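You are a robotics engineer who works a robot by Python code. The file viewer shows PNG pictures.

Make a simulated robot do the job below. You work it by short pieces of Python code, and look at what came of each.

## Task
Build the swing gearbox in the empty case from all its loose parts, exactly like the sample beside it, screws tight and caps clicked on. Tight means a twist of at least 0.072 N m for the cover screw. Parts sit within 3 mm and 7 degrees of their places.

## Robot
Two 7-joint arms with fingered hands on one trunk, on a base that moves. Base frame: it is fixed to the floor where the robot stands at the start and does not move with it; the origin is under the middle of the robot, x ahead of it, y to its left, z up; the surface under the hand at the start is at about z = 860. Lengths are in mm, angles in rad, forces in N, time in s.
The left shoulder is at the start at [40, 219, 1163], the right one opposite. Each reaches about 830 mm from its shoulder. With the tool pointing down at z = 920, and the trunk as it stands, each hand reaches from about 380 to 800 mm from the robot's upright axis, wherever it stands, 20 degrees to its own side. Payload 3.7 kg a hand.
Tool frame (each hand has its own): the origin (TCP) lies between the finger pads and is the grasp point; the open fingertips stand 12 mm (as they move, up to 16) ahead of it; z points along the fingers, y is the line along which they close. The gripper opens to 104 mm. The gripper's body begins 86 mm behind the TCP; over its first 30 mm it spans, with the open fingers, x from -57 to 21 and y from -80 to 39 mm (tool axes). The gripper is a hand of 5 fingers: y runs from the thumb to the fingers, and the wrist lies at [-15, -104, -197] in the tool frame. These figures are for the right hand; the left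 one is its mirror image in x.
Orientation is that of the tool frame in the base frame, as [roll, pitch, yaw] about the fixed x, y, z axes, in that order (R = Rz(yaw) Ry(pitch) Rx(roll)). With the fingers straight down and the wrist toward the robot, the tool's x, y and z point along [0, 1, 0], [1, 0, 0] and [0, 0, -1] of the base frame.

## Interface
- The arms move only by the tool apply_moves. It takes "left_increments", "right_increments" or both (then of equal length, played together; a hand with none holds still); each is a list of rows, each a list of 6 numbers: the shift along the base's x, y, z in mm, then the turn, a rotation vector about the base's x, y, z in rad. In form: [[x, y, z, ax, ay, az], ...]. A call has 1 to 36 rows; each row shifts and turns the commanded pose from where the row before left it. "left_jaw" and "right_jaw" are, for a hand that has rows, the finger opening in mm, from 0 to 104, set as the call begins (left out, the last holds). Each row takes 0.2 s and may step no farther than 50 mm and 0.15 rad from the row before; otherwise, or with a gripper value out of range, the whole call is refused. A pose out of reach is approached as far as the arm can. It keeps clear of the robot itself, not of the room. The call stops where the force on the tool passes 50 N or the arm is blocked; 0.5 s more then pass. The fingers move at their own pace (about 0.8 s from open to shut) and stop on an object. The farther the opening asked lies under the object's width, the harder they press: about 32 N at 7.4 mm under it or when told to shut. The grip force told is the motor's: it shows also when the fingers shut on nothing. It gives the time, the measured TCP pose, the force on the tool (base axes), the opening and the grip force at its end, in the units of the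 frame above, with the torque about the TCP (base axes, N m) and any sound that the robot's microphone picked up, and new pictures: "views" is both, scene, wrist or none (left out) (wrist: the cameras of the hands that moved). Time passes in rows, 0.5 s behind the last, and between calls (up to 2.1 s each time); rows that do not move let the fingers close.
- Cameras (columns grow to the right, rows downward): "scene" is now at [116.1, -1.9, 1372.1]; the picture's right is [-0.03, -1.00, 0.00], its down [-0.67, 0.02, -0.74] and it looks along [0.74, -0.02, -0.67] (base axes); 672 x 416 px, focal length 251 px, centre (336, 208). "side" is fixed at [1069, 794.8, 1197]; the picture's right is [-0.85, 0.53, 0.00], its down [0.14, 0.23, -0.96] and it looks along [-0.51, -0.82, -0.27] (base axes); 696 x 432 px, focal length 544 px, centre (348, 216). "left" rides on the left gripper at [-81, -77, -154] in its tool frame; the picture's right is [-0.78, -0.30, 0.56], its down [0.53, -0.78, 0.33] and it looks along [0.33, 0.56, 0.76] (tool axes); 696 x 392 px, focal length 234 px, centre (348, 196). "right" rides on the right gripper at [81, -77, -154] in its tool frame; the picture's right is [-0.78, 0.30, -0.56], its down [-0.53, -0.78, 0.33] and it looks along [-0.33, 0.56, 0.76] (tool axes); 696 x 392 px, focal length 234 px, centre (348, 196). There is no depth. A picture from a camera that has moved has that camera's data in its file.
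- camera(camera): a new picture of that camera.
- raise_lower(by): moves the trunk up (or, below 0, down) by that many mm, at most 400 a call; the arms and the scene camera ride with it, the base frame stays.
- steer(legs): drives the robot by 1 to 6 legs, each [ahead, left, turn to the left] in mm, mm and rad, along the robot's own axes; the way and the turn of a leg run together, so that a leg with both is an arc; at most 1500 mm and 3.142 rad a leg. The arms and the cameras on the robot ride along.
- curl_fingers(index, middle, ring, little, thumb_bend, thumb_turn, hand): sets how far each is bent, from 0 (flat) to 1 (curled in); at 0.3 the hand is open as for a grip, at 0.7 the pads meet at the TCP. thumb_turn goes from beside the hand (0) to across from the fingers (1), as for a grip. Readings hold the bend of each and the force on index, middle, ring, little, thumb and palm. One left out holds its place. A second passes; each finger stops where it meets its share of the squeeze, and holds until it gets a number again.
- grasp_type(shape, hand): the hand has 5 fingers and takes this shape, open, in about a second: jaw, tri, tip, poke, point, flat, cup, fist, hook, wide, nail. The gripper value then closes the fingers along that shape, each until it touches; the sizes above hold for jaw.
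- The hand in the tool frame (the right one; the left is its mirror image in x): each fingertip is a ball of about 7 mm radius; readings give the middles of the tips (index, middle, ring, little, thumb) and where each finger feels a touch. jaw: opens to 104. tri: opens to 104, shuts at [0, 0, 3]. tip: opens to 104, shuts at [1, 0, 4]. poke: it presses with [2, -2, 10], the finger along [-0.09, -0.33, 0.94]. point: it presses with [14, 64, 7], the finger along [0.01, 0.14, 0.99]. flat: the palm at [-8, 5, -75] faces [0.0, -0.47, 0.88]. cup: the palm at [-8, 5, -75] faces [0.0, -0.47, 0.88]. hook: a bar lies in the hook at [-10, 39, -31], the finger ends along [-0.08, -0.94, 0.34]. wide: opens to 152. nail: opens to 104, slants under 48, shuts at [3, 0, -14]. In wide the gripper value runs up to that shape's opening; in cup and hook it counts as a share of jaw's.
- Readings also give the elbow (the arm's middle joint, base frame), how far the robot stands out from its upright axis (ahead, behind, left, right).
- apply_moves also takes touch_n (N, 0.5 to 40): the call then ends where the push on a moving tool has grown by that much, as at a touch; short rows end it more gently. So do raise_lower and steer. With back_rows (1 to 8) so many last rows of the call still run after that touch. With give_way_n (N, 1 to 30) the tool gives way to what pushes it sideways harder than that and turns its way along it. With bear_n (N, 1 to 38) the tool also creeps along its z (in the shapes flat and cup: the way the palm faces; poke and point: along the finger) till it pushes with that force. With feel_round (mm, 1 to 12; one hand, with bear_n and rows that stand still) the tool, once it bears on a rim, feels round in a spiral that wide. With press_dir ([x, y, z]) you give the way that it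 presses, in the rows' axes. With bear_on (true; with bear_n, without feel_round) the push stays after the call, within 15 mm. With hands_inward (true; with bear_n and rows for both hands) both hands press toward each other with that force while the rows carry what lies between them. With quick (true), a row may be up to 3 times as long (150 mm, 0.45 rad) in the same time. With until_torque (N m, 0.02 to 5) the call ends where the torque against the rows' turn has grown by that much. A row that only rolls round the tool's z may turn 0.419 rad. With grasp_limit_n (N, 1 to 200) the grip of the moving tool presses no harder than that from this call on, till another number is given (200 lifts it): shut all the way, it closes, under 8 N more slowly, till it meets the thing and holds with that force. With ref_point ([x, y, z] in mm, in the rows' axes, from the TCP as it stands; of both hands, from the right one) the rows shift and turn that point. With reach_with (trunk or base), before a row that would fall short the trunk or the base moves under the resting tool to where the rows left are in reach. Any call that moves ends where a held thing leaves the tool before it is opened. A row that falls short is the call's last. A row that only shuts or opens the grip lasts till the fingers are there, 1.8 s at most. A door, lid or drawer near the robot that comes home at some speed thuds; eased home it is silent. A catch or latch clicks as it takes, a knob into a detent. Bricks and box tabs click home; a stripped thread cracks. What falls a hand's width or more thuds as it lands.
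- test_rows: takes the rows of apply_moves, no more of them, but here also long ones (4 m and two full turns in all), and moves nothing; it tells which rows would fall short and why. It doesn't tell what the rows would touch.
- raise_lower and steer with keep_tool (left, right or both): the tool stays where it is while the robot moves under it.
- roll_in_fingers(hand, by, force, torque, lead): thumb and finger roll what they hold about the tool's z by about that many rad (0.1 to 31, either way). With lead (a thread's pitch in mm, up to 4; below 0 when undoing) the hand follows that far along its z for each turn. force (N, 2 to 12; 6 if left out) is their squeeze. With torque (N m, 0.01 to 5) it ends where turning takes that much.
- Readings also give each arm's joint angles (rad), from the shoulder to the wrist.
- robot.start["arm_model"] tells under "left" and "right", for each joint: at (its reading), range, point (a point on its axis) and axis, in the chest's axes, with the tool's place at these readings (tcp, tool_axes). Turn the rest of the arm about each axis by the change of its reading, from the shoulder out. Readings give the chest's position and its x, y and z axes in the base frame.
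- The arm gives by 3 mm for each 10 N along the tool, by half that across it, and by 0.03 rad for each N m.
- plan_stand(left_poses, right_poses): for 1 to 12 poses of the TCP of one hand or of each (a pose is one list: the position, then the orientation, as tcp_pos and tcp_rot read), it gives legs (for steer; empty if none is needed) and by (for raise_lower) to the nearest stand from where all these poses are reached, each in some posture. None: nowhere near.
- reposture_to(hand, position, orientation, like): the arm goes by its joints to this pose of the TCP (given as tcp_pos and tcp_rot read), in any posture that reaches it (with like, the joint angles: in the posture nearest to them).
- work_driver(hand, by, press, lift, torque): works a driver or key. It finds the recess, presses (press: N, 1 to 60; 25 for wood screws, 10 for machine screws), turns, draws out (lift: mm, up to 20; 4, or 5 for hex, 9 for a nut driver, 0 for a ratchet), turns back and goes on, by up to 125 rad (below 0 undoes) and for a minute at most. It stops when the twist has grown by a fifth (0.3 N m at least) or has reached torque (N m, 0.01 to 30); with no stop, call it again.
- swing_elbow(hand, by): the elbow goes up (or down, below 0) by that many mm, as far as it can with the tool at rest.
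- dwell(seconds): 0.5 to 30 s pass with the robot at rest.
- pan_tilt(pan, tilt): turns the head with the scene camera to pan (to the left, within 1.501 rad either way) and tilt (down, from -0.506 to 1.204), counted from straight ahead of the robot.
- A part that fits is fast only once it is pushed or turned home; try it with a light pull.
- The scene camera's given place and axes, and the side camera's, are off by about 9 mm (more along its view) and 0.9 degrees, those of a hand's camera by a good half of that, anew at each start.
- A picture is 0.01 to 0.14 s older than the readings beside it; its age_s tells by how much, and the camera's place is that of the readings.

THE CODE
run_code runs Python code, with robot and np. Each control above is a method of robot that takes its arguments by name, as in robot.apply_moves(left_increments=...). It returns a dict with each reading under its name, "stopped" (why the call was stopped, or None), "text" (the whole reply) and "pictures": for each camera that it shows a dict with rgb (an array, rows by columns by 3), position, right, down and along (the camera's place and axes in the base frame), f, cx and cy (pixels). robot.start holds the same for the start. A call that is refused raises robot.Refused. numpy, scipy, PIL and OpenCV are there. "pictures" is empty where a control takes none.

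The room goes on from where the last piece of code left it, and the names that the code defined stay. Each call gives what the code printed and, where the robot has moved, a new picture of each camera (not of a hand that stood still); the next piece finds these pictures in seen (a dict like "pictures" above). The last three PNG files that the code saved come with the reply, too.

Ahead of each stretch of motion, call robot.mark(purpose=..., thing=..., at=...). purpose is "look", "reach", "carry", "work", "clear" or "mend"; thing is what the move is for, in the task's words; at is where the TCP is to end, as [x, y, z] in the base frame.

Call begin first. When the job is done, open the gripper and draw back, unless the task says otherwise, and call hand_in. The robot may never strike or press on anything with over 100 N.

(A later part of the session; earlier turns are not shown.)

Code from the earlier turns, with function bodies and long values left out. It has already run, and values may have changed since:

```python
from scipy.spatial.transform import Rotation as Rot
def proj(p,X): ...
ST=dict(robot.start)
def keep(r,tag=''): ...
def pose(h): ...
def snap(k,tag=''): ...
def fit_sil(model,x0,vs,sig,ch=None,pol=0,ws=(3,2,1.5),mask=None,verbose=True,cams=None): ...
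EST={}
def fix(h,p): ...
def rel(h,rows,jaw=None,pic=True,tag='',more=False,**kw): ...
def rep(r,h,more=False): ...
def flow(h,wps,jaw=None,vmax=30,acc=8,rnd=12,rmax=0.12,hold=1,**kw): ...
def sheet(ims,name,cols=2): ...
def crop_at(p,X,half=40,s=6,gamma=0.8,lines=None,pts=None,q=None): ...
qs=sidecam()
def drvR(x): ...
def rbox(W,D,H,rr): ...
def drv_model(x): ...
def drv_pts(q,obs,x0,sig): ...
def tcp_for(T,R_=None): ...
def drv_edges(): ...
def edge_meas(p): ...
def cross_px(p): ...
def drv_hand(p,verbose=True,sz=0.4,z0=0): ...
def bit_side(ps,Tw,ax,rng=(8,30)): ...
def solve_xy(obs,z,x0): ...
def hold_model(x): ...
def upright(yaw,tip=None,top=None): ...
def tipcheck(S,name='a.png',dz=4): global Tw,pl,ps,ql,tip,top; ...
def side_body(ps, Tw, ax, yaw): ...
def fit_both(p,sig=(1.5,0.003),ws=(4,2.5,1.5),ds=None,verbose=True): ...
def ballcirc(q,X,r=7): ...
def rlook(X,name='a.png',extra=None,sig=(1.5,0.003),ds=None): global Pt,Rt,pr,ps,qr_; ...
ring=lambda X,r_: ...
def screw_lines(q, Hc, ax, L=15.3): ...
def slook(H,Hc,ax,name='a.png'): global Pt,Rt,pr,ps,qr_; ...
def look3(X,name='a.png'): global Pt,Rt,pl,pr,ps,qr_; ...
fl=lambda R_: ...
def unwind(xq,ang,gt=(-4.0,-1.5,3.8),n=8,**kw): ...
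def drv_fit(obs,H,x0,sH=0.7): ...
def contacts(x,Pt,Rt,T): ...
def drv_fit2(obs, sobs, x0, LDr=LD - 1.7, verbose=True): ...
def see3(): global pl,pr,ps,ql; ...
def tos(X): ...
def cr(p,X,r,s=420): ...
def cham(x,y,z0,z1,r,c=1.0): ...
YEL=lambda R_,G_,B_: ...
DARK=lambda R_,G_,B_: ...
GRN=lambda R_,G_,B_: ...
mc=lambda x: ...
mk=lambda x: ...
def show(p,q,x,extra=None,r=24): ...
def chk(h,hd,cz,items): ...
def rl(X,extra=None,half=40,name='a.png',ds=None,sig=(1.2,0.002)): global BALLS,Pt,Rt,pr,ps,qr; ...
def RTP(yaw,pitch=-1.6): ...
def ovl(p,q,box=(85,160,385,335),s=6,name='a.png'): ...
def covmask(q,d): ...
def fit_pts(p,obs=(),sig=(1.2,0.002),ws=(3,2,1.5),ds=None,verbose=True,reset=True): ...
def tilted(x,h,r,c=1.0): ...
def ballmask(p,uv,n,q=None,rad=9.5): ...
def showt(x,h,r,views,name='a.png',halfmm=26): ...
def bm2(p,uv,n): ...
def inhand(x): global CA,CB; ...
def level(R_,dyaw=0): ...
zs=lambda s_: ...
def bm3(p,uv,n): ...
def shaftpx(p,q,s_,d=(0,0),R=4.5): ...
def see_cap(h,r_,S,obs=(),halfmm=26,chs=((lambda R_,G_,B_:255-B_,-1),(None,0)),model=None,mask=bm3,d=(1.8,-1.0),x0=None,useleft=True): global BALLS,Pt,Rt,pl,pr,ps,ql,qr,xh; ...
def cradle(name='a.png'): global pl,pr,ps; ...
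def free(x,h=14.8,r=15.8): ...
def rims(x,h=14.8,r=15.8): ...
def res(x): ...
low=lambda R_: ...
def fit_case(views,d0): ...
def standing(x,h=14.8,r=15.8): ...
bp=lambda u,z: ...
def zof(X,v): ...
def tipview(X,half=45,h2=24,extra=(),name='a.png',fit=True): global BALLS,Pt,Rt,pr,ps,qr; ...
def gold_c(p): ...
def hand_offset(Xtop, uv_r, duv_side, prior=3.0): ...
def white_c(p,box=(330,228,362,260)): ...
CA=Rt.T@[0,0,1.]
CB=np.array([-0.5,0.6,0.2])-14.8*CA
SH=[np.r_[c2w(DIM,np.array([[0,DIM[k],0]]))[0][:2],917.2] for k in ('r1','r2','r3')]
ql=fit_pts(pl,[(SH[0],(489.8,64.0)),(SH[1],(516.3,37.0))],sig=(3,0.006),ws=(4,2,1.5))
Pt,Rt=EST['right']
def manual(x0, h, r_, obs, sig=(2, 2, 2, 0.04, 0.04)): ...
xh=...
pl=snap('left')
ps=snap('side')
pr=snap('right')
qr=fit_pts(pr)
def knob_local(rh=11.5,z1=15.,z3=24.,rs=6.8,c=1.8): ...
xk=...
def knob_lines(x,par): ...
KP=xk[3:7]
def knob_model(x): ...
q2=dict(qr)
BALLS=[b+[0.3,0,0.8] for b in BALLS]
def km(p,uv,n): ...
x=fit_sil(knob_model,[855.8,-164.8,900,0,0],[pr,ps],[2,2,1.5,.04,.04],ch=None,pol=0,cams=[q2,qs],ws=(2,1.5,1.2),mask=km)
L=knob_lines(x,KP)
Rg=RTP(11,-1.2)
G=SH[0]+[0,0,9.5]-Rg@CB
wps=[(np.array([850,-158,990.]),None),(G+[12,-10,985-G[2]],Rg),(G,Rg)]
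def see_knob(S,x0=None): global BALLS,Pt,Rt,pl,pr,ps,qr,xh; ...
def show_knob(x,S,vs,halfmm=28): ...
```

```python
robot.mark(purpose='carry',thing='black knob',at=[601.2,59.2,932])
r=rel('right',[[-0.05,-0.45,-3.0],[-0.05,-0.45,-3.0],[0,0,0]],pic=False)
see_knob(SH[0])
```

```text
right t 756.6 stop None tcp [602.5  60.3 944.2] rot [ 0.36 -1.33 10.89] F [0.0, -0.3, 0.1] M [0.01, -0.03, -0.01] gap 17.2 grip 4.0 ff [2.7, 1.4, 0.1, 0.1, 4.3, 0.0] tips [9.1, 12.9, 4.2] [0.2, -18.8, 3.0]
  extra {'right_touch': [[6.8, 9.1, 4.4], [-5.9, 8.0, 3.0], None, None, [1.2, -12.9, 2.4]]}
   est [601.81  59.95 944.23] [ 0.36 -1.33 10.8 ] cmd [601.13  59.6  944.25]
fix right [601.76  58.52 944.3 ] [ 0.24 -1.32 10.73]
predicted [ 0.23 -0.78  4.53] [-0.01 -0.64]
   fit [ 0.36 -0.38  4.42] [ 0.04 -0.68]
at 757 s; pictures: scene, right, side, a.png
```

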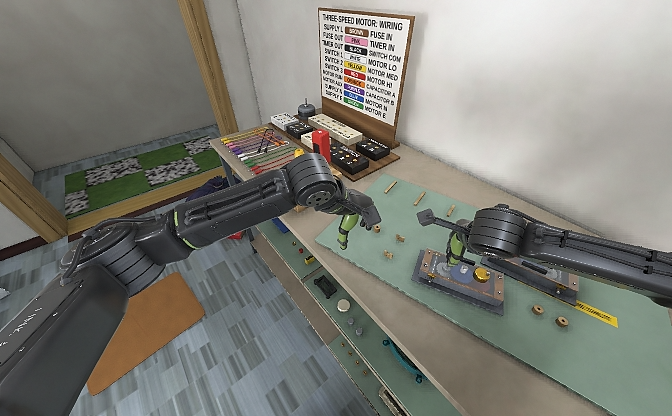

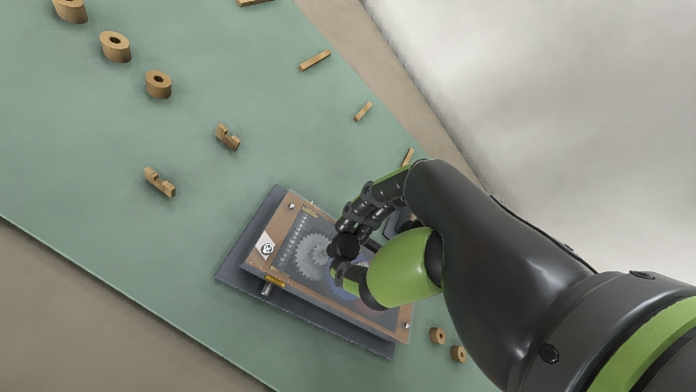

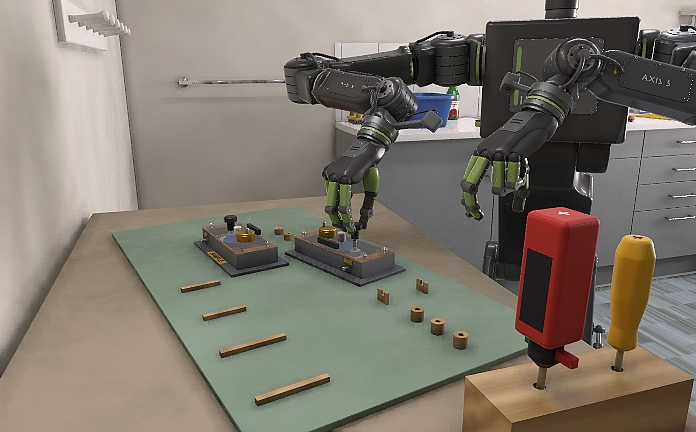

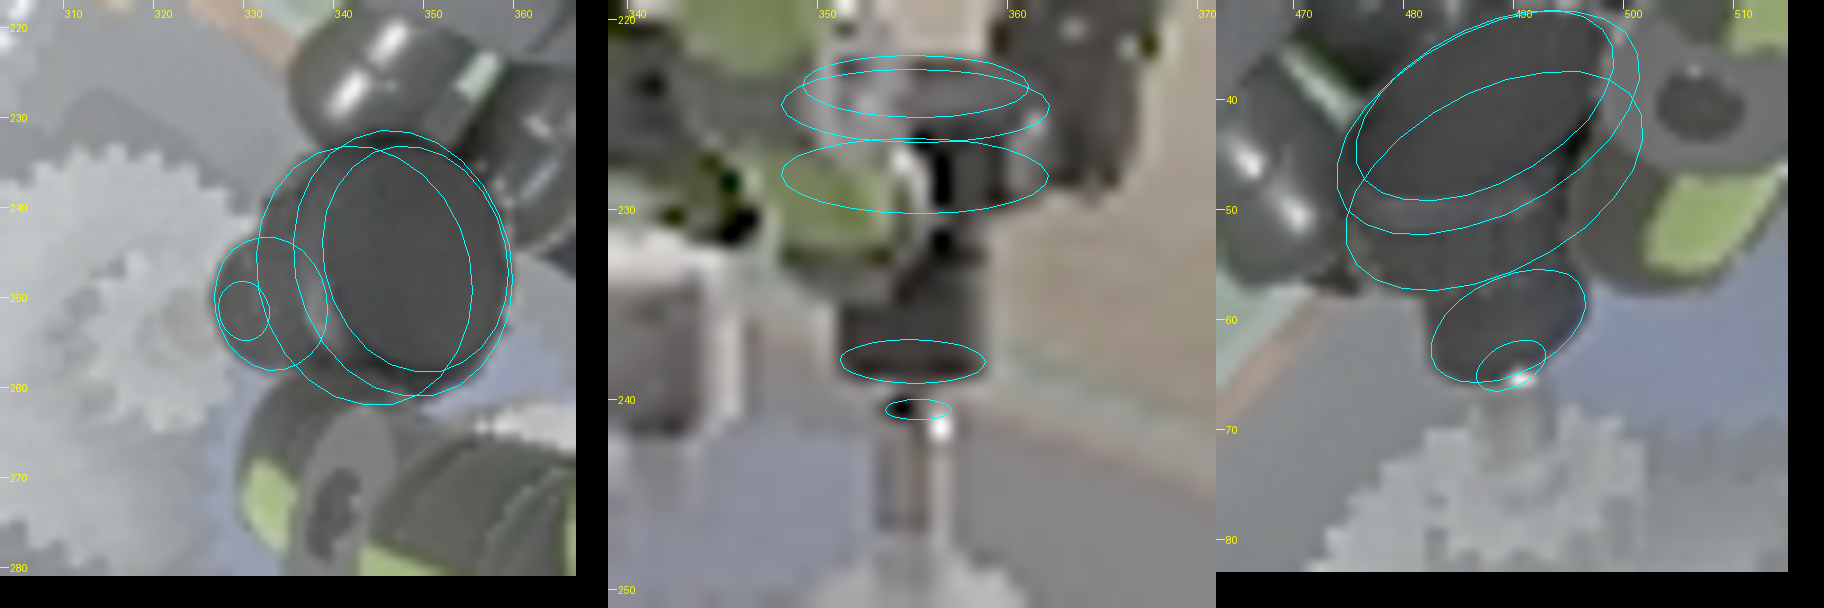

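```python
r=rel('right',[[-0.1,0,-1.6]]*2+[[0,0,-1.55]]*6+[[0,0,0]],pic=False,touch_n=2.5)
see_knob(SH[0])
```

```text
right t 758.6 stop None tcp [601.8  62.5 932.2] rot [ 0.36 -1.33 10.89] F [0.4, -0.5, 0.0] M [-0.02, -0.02, -0.01] gap 16.6 grip 4.5 ff [2.4, 1.7, 0.1, 0.0, 3.8, 0.0] tips [9.1, 12.9, 4.2] [0.2, -18.8, 3.0]
  extra {'right_touch': [[5.8, 8.6, 4.0], [-6.3, 7.2, 3.0], None, None, [2.0, -12.6, 3.0]]}
   est [601.8  62.5 932.2] [ 0.36 -1.33 10.89] cmd [601.56  58.52 931.8 ]
fix right [601.82  59.32 932.15] [ 0.3  -1.32 10.77]
predicted [ 0.29  0.04 -7.62] [ 0.04 -0.64]
   fit [ 0.82 -0.15 -8.68] [ 0.04 -0.64]
at 759 s; pictures: scene, right, side, a.png
```

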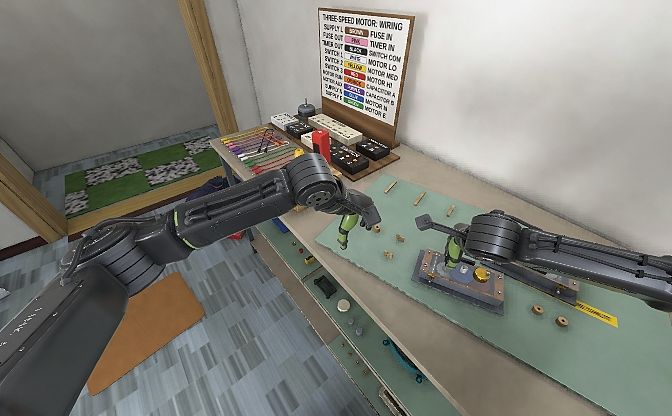

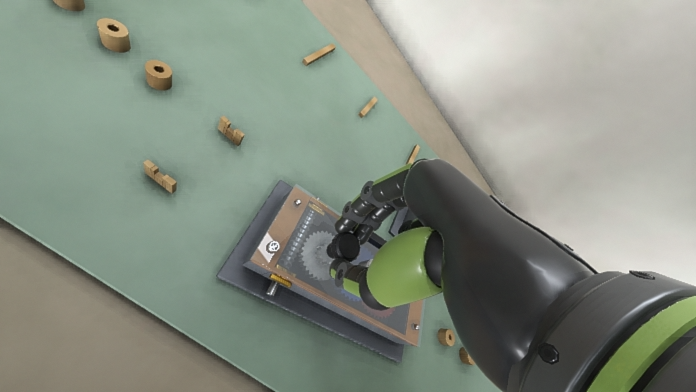

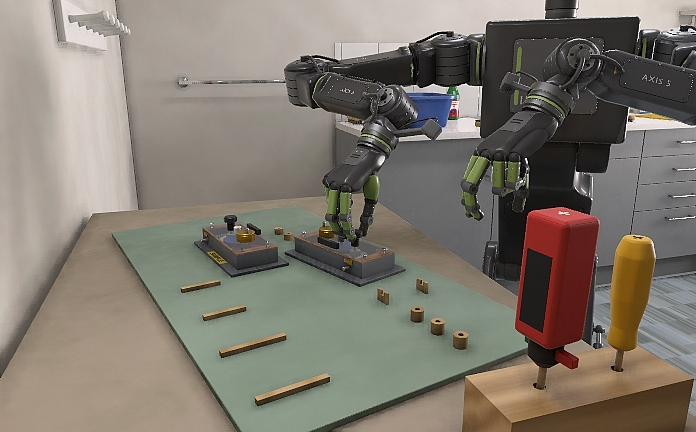

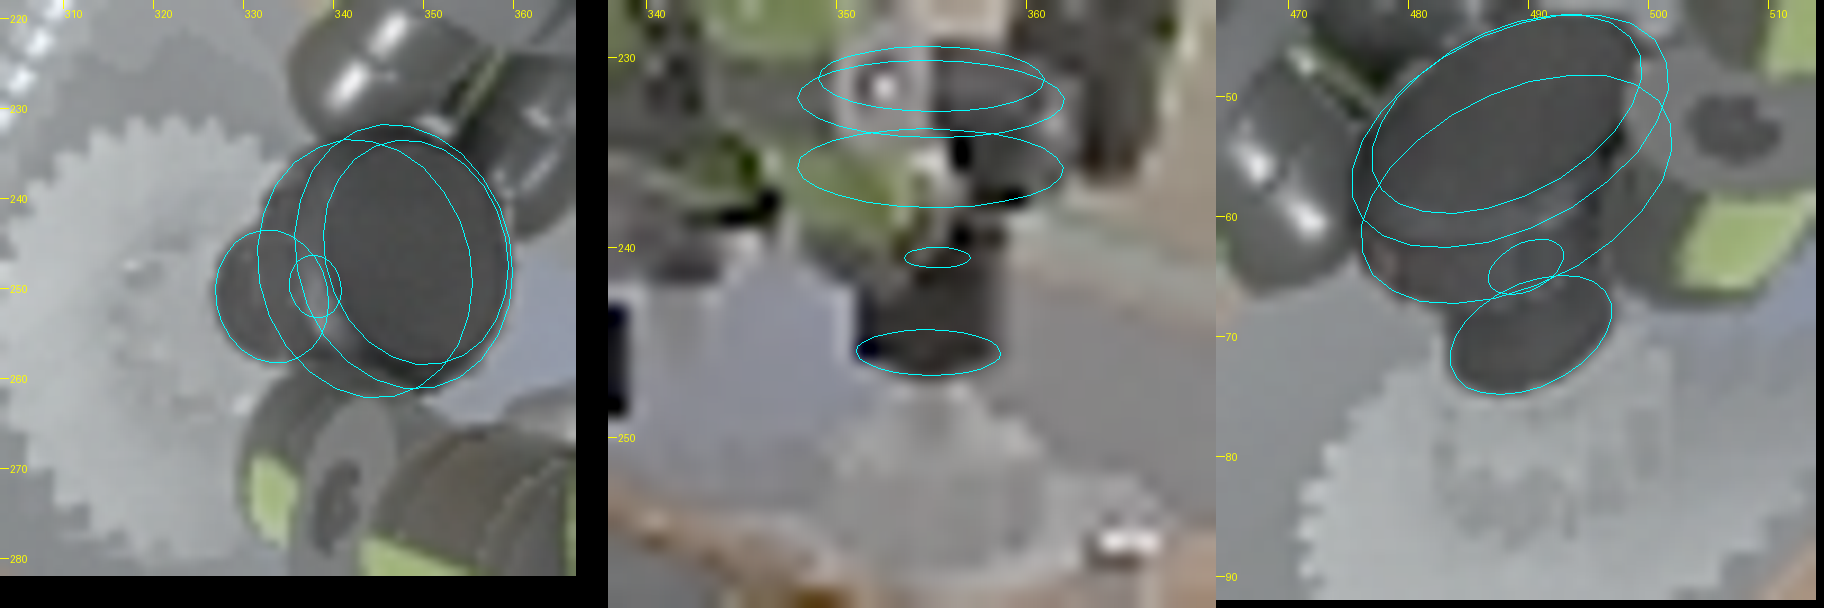

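```python
robot.mark(purpose='clear',thing='black knob',at=[601.5,59.3,962])
r=rel('right',[[0,0,0],[0,0,0],[0,0,3],[0,0,9],[0,0,11],[0,0,7]],jaw=32,pic=False)
robot.mark(purpose='reach',thing='black knob',at=[602,57,944])
r=robot.grasp_type(shape='poke',hand='right'); keep(r); rep(r,'right',True)
pr=snap('right'); ps=snap('side'); pl=snap('left'); qr=fit_pts(pr); fix('right',pr); Pt,Rt=EST['right']; T=np.array(ST['right_fingertips']); BALLS=[Pt+Rt@t for t in T]
print([ (b-SH[0]).round(1) for b in BALLS])
xk1=fit_sil(knob_model,np.r_[SH[0]+[0,0,-8.5],0,0],[pr,ps,pl],[2,2,2,.03,.03],ch=None,pol=0,cams=[qr,qs,ql],ws=(2,1.5),mask=km,verbose=False); print('knob',xk1[:3]-SH[0],np.degrees(xk1[3:]))
X=SH[0]+[0,0,25]; ims=[]
for p,q in [(pr,qr),(ps,qs),(pl,ql)]:
    hh=int(60*p['f']/((X-q['position'])@q['along'])); ims.append(crop_at(p,X,hh,max(2,640//(2*hh)),q=q,gamma=0.6,lines=[ballcirc(q,b,6.8) for b in BALLS]+[proj(q,l) for l in knob_lines(xk1,KP)]))
sheet(ims,'a.png',3)
```

```text
right t 761.1 stop None tcp [601.4  59.6 960.9] rot [ 0.37 -1.44 10.89] F [0.4, 1.0, 0.4] M [-0.03, 0.02, 0.04] gap 31.8 grip 0.0 ff [0.1, 0.0, 0.0, 0.0, 0.0, 0.0] tips [9.1, 23.1, 4.1] [-0.1, -24.0, 2.9]
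   est [601.61  59.46 961.52] [ 0.33 -1.38 10.83] cmd [601.82  59.32 962.15]
right t 762.7 stop None tcp [601.3  59.3 960.8] rot [ 0.37 -1.44 10.89] F [0.2, 0.5, -1.3] M [0.01, 0.03, 0.0] gap 0.3 grip 0.1 ff [0.0, 0.1, 0.1, 0.0, 0.1, 0.0] tips [2.1, 5.9, 4.9] [9.5, 0.7, -39.5]
  tips [[2.1, 5.9, 4.9], [-9.3, -4.4, -45.3], [-25.1, -6.9, -51.9], [-38.2, -8.9, -57.2], [9.5, 0.7, -39.5]] q [1.347, 1.107, -1.497, 2.136, 0.745, -1.484, 1.552]
view 549 n [54, 0] med 0.14 pts [] e [0.28 0.39 0.17] [ 0.14 -0.16 -1.98]
fix right [601.63  57.68 960.89] [ 0.36 -1.38 10.76]
[array([ 6.5,  1.8, 38.9]), array([ -2.6, -11.7,  88.8]), array([ -2.3, -27.8,  95.3]), array([ -1.9, -41.1, 100.5]), array([-1. ,  7.7, 83.2])]
knob [ 0.32 -0.07 -8.02] [-0.02 -0.03]
at 763 s; pictures: scene, right, side, a.png
```

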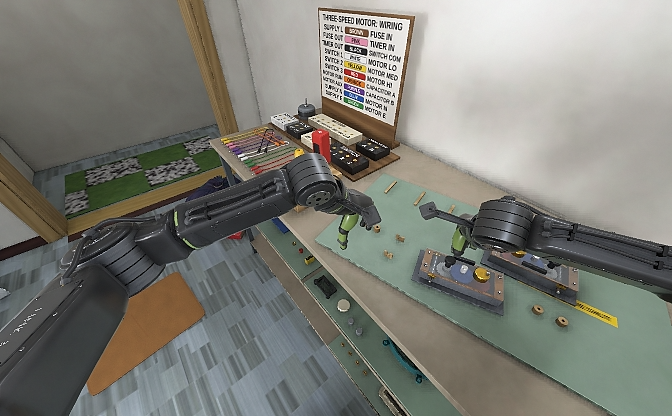

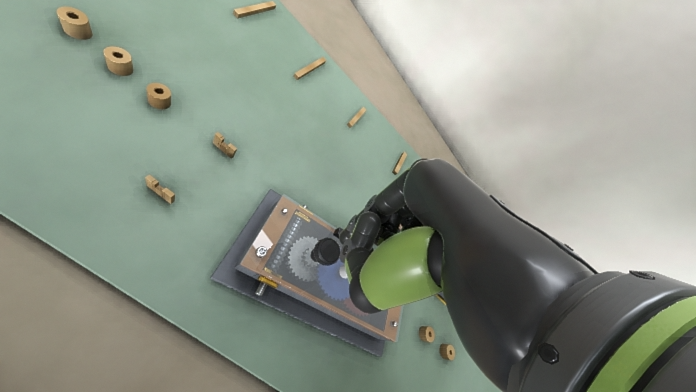

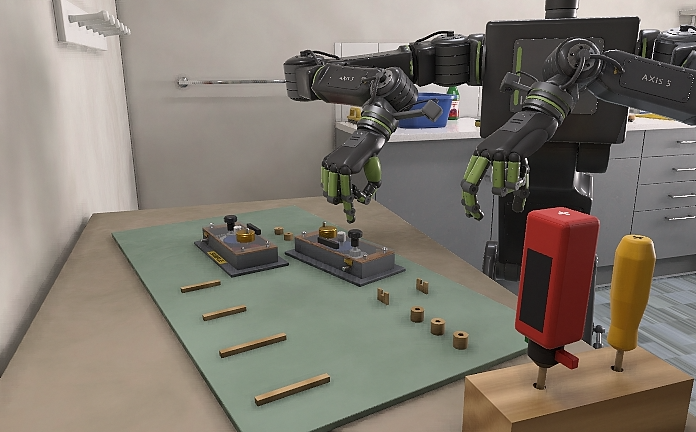

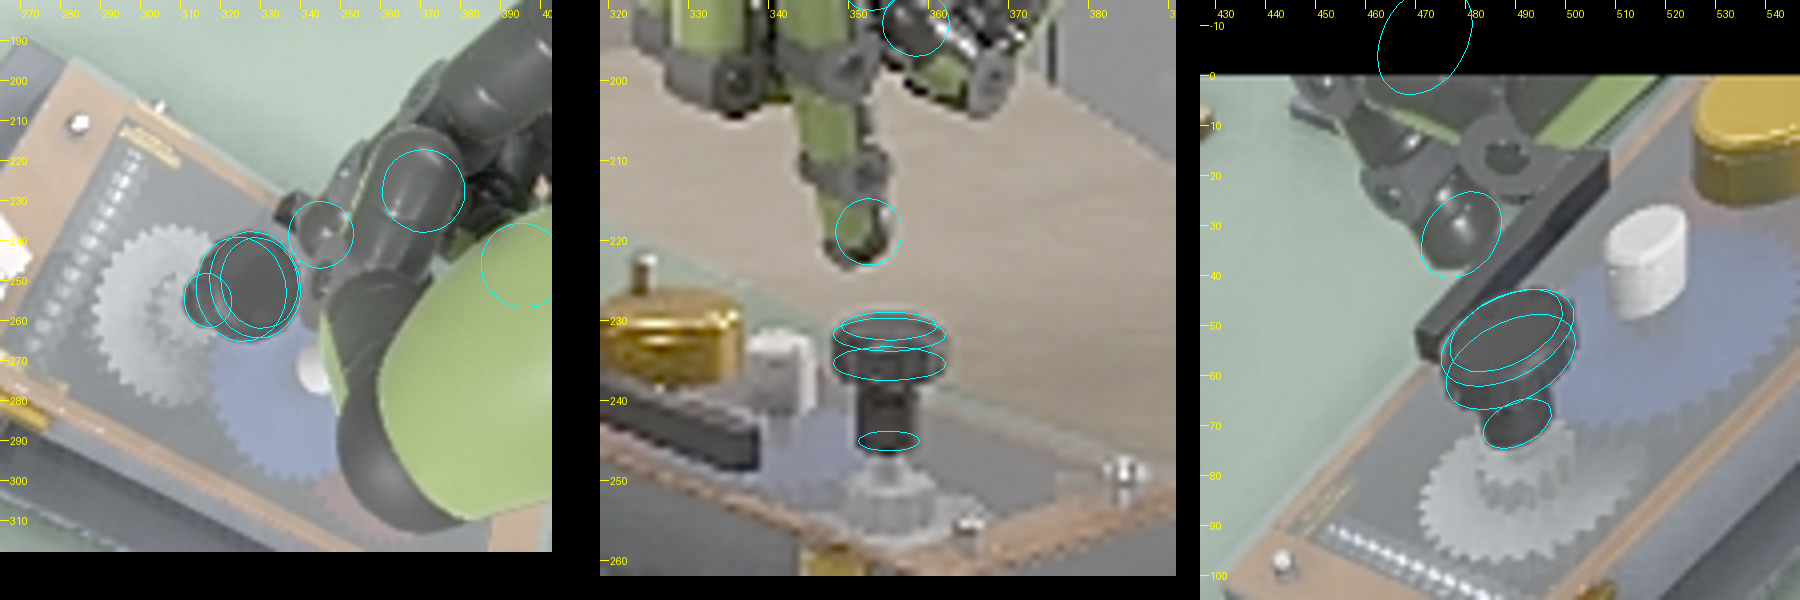

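```python
r=robot.camera(camera='side'); print({k:v for k,v in r.items() if k.startswith('right') })
X=BALLS[0]; ims=[]
for p,q in [(pr,qr),(ps,qs),(pl,ql)]:
    hh=int(24*p['f']/((X-q['position'])@q['along'])); ims.append(crop_at(p,X-[0,0,6],hh,max(2,640//(2*hh)),q=q,gamma=0.6,lines=[ballcirc(q,X,6.0),proj(q,np.array([X,X-[0,0,25]]))]+[proj(q,l) for l in knob_lines(xk1,KP)[3:]]))
sheet(ims,'a.png',3)
```

```text
{}
at 763 s; pictures: a.png
```

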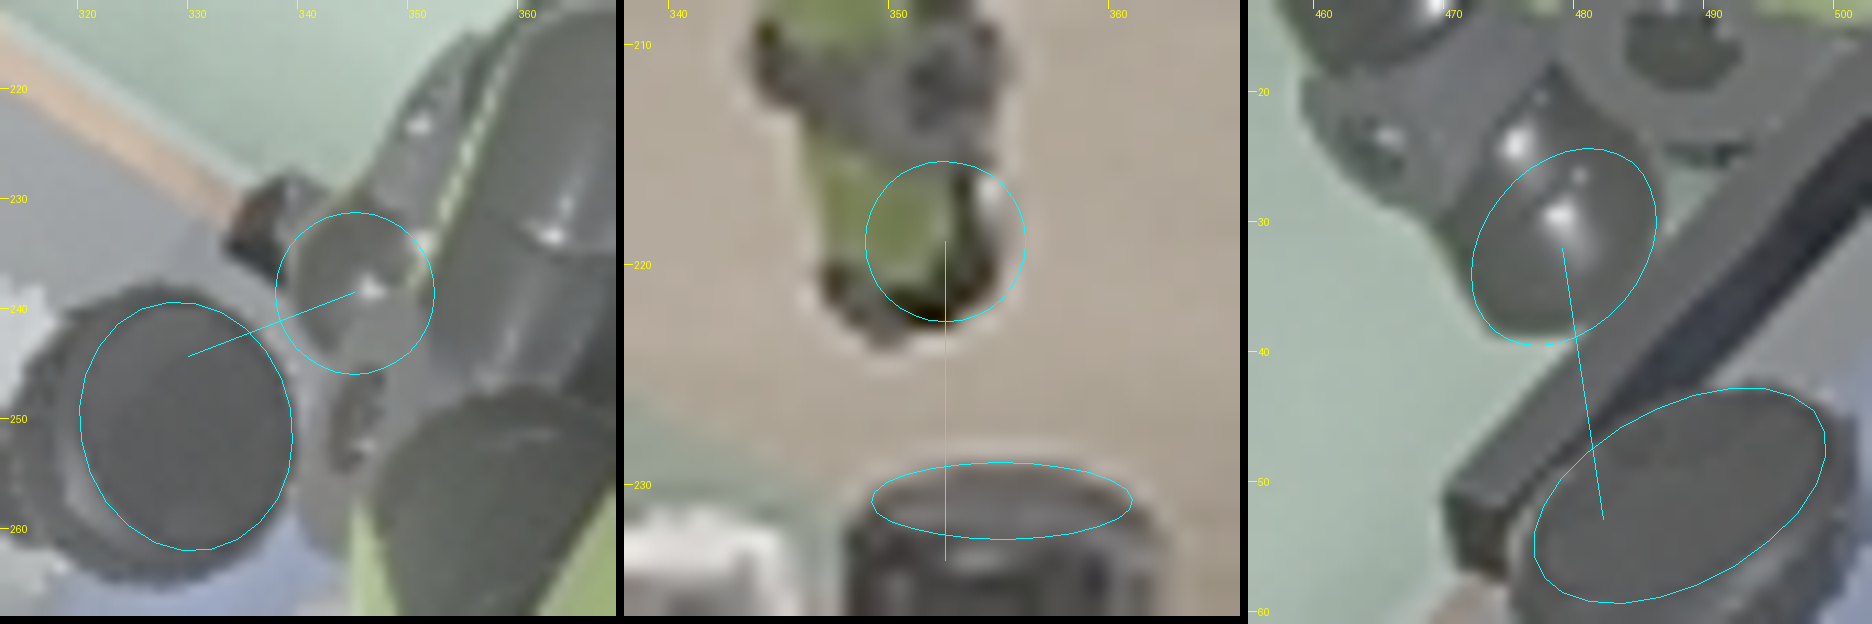

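```python
ps0,pl0,pr0,qr0=ps,pl,pr,qr
robot.mark(purpose='reach',thing='black knob',at=[593.5,56.2,946])
r=rel('right',[[-2.6,-0.5,-1.5],[-3.2,-0.6,-3.5],[-2.0,-0.4,-3.5],[0,0,-2.0],[0,0,-1.5],[0,0,-1.5],[0,0,-1.5],[0,0,-1.5],[0,0,-1.5]],pic=False,touch_n=3,more=True)
def see_poke(S,half=24):
    global pr,ps,pl,qr,Pt,Rt,BALLS
    pr=snap('right'); ps=snap('side'); pl=snap('left'); qr=fit_pts(pr,verbose=False); fix('right',pr); Pt,Rt=EST['right']; T=np.array(ST['right_fingertips']); BALLS=[Pt+Rt@t for t in T]
    X=BALLS[0]; print('ball - shaft top',(X-S).round(1),'touch',[ (Pt+Rt@np.array(t)-S).round(1) for t in ST.get('right_touch',[]) if t is not None]); ims=[]
    for p,q in [(pr,qr),(ps,qs),(pl,ql)]:
        hh=int(half*p['f']/((X-q['position'])@q['along'])); ims.append(crop_at(p,S+[0,0,8],hh,max(2,640//(2*hh)),q=q,gamma=0.6,lines=[ballcirc(q,X,6.0),proj(q,np.array([S-[0,0,10],S+[0,0,20]]))]))
    sheet(ims,'a.png',3)
see_poke(SH[0],30)
```

```text
right t 765.0 stop None tcp [592.9  60.5 943.3] rot [ 0.48 -1.43 10.89] F [-0.7, 0.5, 2.2] M [-0.01, -0.02, 0.05] gap 0.3 grip 0.1 ff [2.2, 0.1, 0.0, 0.0, 0.1, 0.0] tips [1.7, 0.6, 3.2] [6.2, -3.5, -40.9]
  tips [[1.7, 0.6, 3.2], [-9.3, -3.4, -46.5], [-25.0, -7.4, -54.8], [-37.3, -9.1, -61.5], [6.2, -3.5, -40.9]] q [1.306, 1.096, -1.513, 2.15, 0.696, -1.477, 1.593]
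  extra {'right_touch': [[4.8, 3.2, 11.5], None, None, None, None], 'heard': 'snap'}
   est [592.9  60.5 943.3] [ 0.48 -1.43 10.89] cmd [593.83  56.18 942.89]
fix right [592.99  58.31 944.02] [ 0.41 -1.26 10.77]
ball - shaft top [-7.3  1.1 23.6] touch [array([-5.1,  4.7, 15.4])]
at 765 s; pictures: scene, right, side, a.png
```

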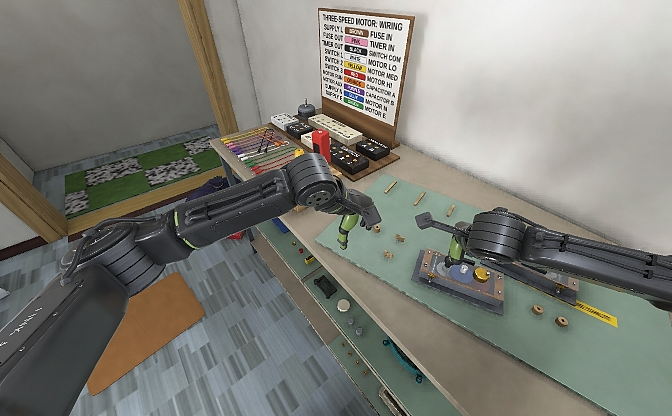

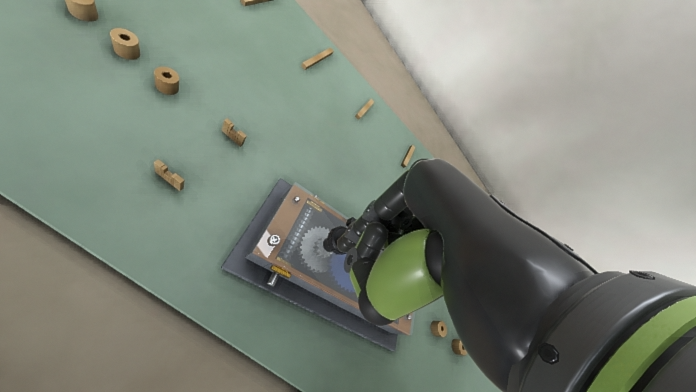

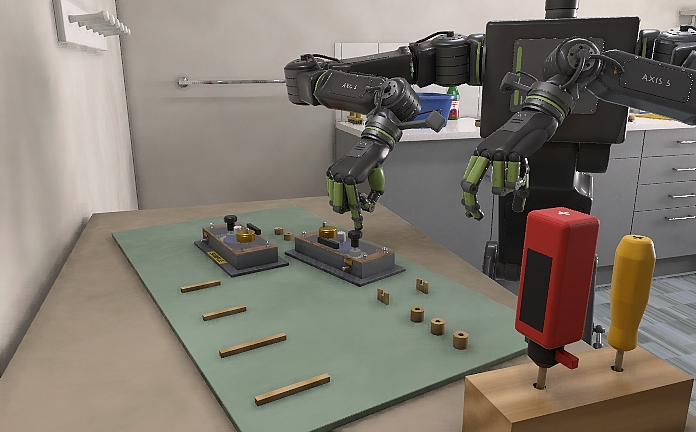

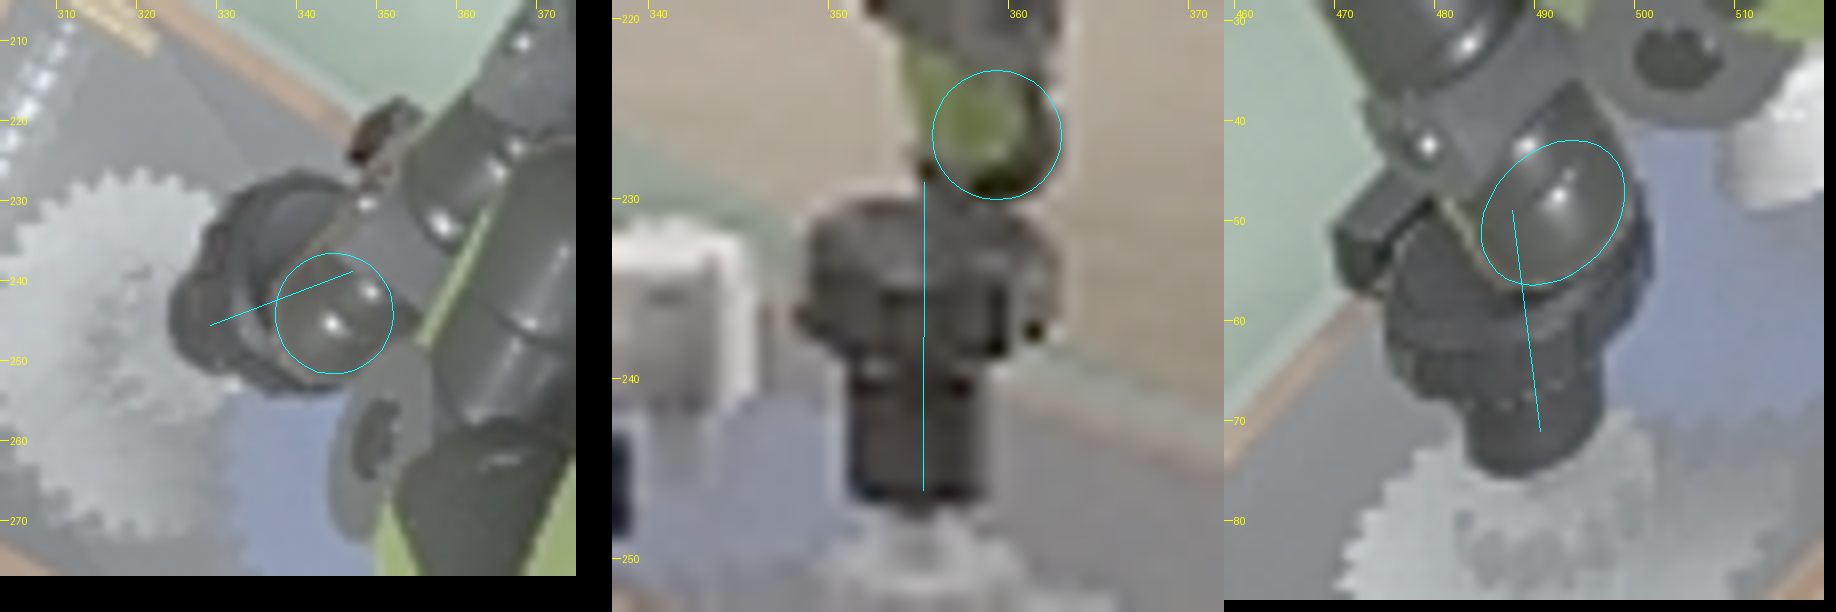

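```python
robot.mark(purpose='work',thing='black knob',at=[593,58.3,942.5])
r=rel('right',[[0,0,-0.5]]*4,pic=False,touch_n=5,more=True)
see_poke(SH[0],30)
xk2=fit_sil(knob_model,np.r_[SH[0]+[0,0,-9],0,0],[pr,ps,pl],[2,2,2,.03,.03],ch=None,pol=0,cams=[qr,qs,ql],ws=(2,1.5),mask=km,verbose=False); print('knob',xk2[:3]-SH[0],np.degrees(xk2[3:]))
```

```text
right t 766.9 stop stopped in row 4 (right hand): the force on the tool changed by as much as was asked; the commanded pose now lies on the row's line, as far along as the tool got tcp [593.4  61.  944. ] rot [ 0.37 -1.44 10.89] F [-0.3, -0.8, 0.6] M [0.01, -0.03, 0.0] gap 0.3 grip 0.1 ff [1.6, 0.0, 0.1, 0.0, 0.0, 0.0] tips [1.7, 0.6, 3.2] [6.2, -3.5, -40.9]
  tips [[1.7, 0.6, 3.2], [-9.3, -3.4, -46.5], [-25.0, -7.4, -54.8], [-37.3, -9.1, -61.5], [6.2, -3.5, -40.9]] q [1.306, 1.098, -1.511, 2.149, 0.698, -1.475, 1.59]
  extra {'right_touch': [[5.1, 3.9, 11.1], None, None, None, None], 'stopped in row 4 (right hand)': "the force on the tool changed by as much as was asked; the commanded pose now lies on the row's line, as far along as the tool got"}
   est [593.4  61.  944. ] [ 0.37 -1.44 10.89] cmd [592.99  58.31 942.02]
fix right [593.98  58.01 943.84] [ 0.37 -1.4  10.7 ]
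ball - shaft top [-6.3  0.8 23.5] touch [array([-3.5,  4.8, 15.7])]
knob [ 0.71  0.33 -9.19] [ 0.09 -0.08]
at 767 s; pictures: scene, side, a.png
```

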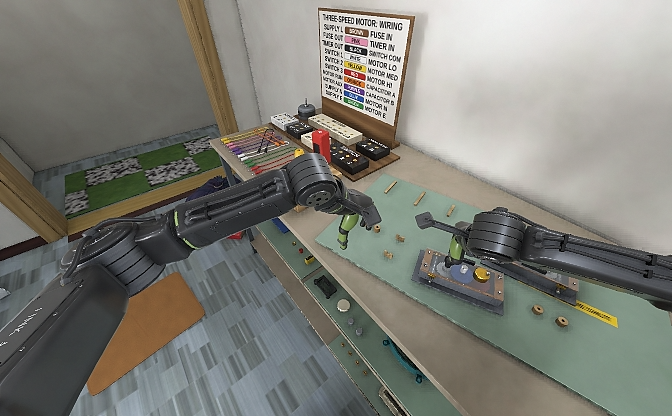

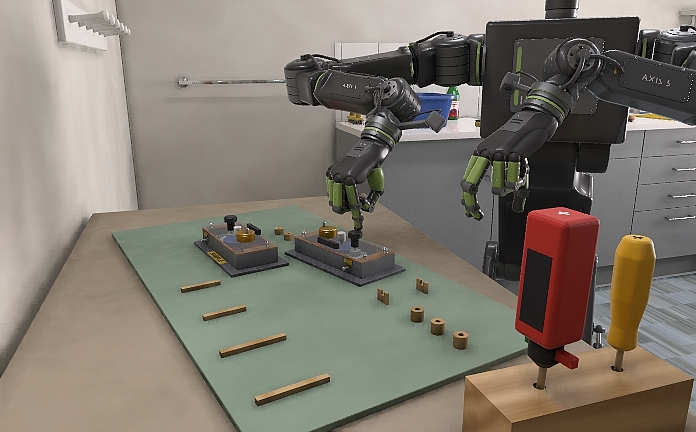

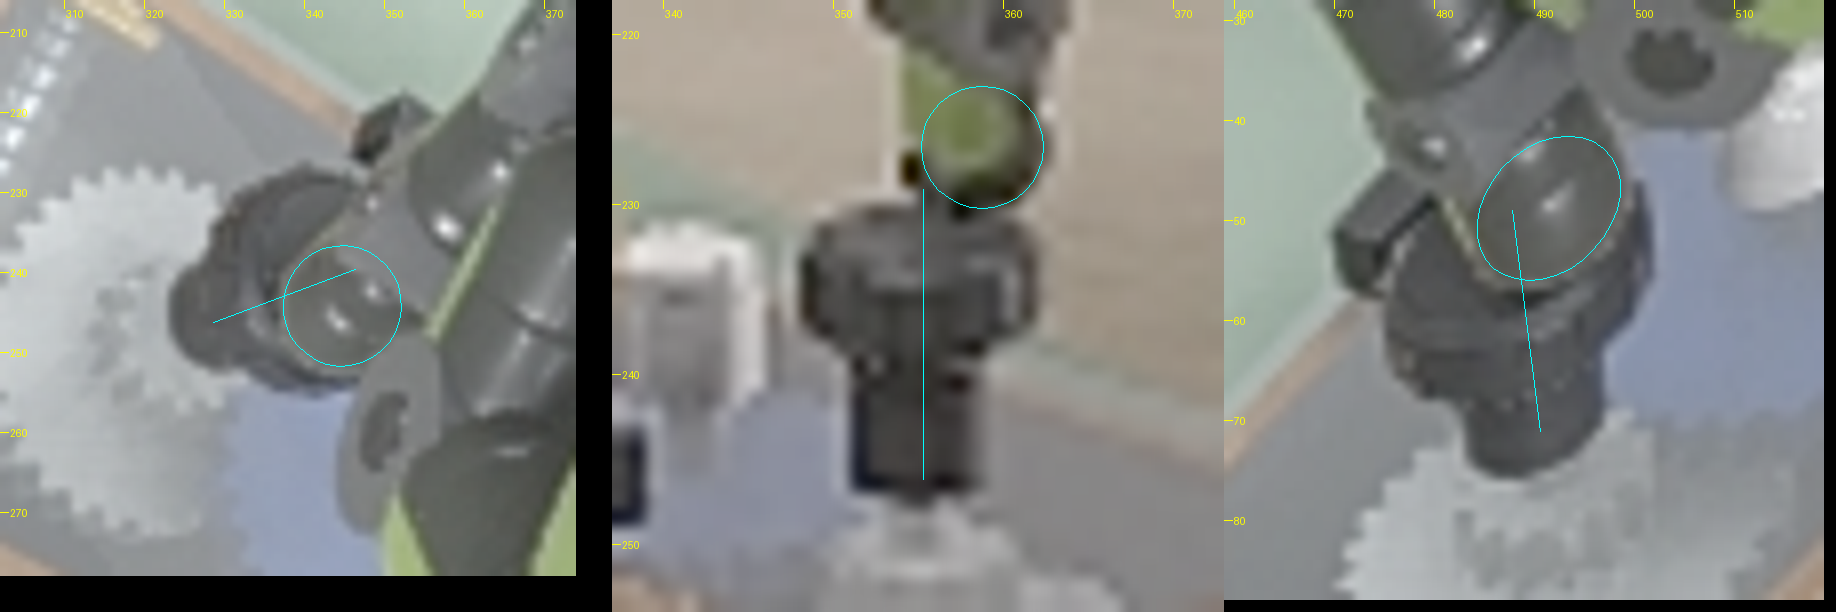

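```python
PP=np.array([3.0,3.0,11.5]); Rt=EST['right'][1]
G=SH[1]+[0.3,-0.6,6.6]-Rt@PP; print(G)
robot.mark(purpose='reach',thing='white cap',at=[float(v) for v in G])
P0=EST['right'][0]
r=flow('right',[(P0+[0.5,-2,6],None),(G+[-0.5,3,P0[2]+6-G[2]],None),(G+[0,0,3.5],None)],vmax=14,acc=5,rnd=6,pic=False)
see_poke(SH[1],24)
```

```text
[603.87  20.26 935.21]
rows 7
right t 768.6 stop None tcp [604.   21.7 937.4] rot [ 0.37 -1.44 10.89] F [0.5, -0.3, 0.4] M [0.01, 0.01, -0.02] gap 0.3 grip 0.0 ff [0.1, 0.1, 0.0, 0.1, 0.0, 0.0] tips [1.7, 0.6, 3.2] [6.2, -3.5, -40.9]
   est [603.94  20.98 938.05] [ 0.37 -1.42 10.8 ] cmd [603.87  20.26 938.71]
fix right [603.47  20.16 937.17] [ 0.32 -1.3  10.77]
ball - shaft top [-2.4 -2.5 16.8] touch [array([0.4, 1.5, 9. ])]
at 769 s; pictures: scene, right, side, a.png
```

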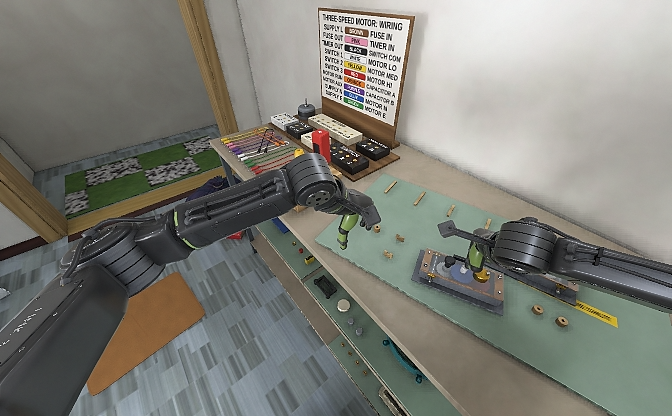

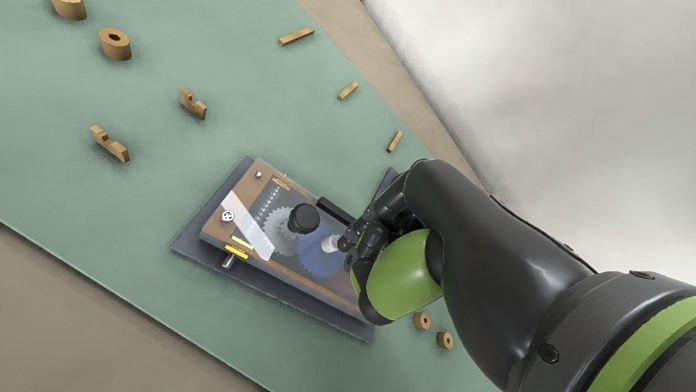

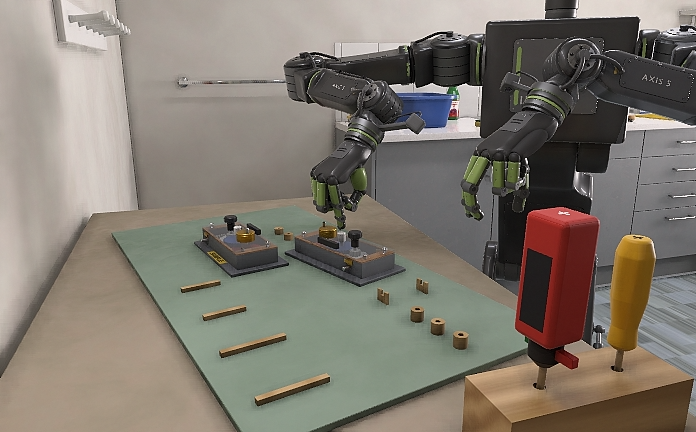

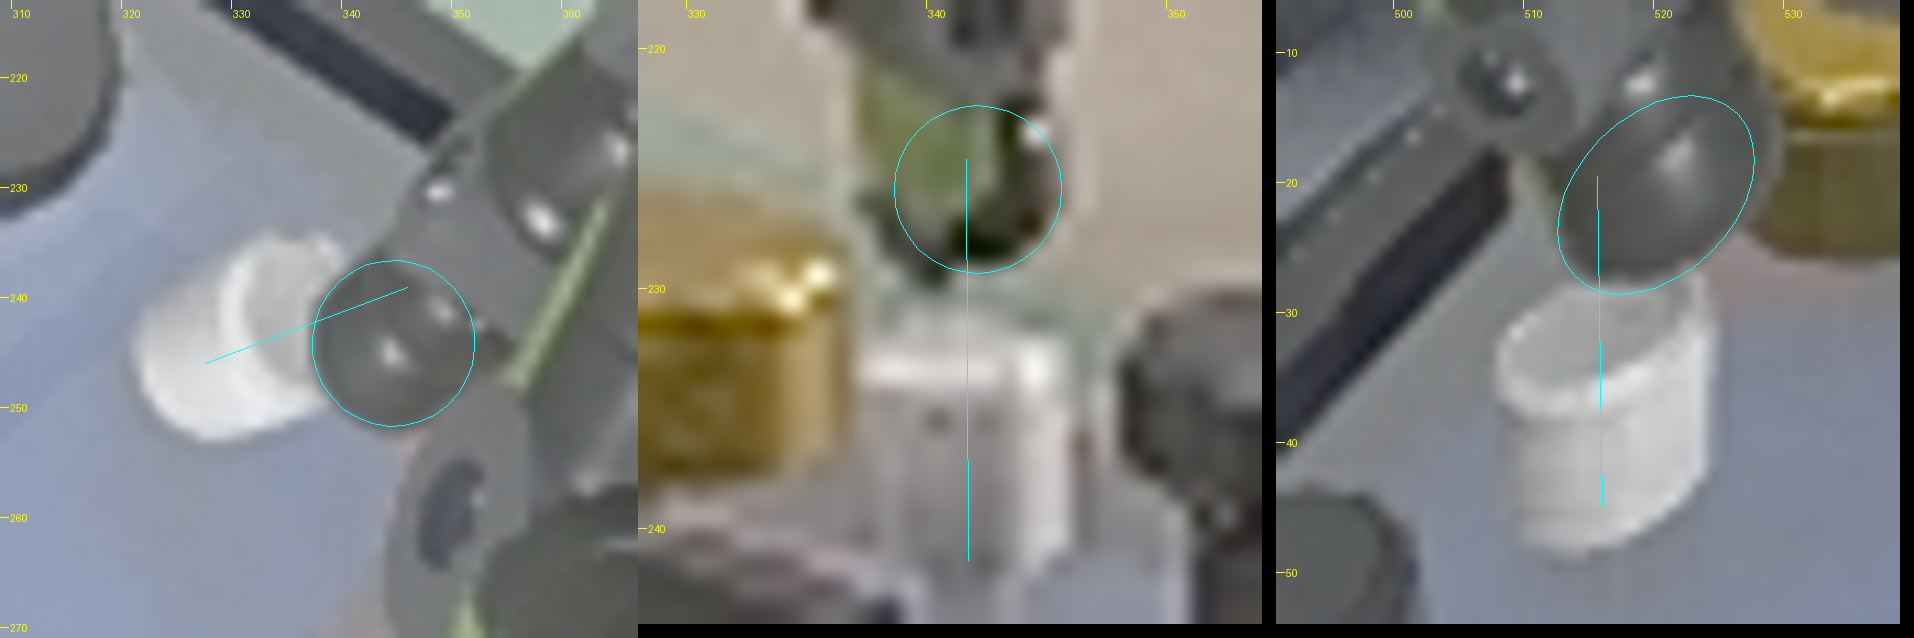

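```python
robot.mark(purpose='work',thing='white cap',at=[603.6,20.2,934])
r=rel('right',[[0,0,-1.0]]*2+[[0,0,-0.7]]*7,pic=False,touch_n=7,more=True)
see_poke(SH[1],24)
```

```text
right t 770.9 stop None tcp [604.2  21.3 933.5] rot [ 0.44 -1.55 10.84] F [0.2, 0.3, 3.3] M [0.01, 0.0, -0.02] gap 0.3 grip 0.1 ff [2.9, 0.0, 0.1, 0.0, 0.0, 0.1] tips [2.0, -1.2, 3.6] [6.2, -3.5, -40.9]
  tips [[2.0, -1.2, 3.6], [-9.3, -3.4, -46.5], [-25.0, -7.4, -54.8], [-37.3, -9.1, -61.5], [6.2, -3.5, -40.9]] q [1.258, 1.227, -1.51, 2.176, 0.67, -1.377, 1.548]
  extra {'right_touch': [[5.3, 3.2, 10.2], None, None, None, None]}
   est [603.83  20.73 931.89] [ 0.38 -1.42 10.8 ] cmd [603.47  20.16 930.27]
fix right [603.42  20.54 933.69] [ 0.48 -1.5  10.85]
ball - shaft top [-4.3 -2.1 12.9] touch [array([-0.4,  2. ,  6.4])]
at 771 s; pictures: scene, right, side, a.png
```

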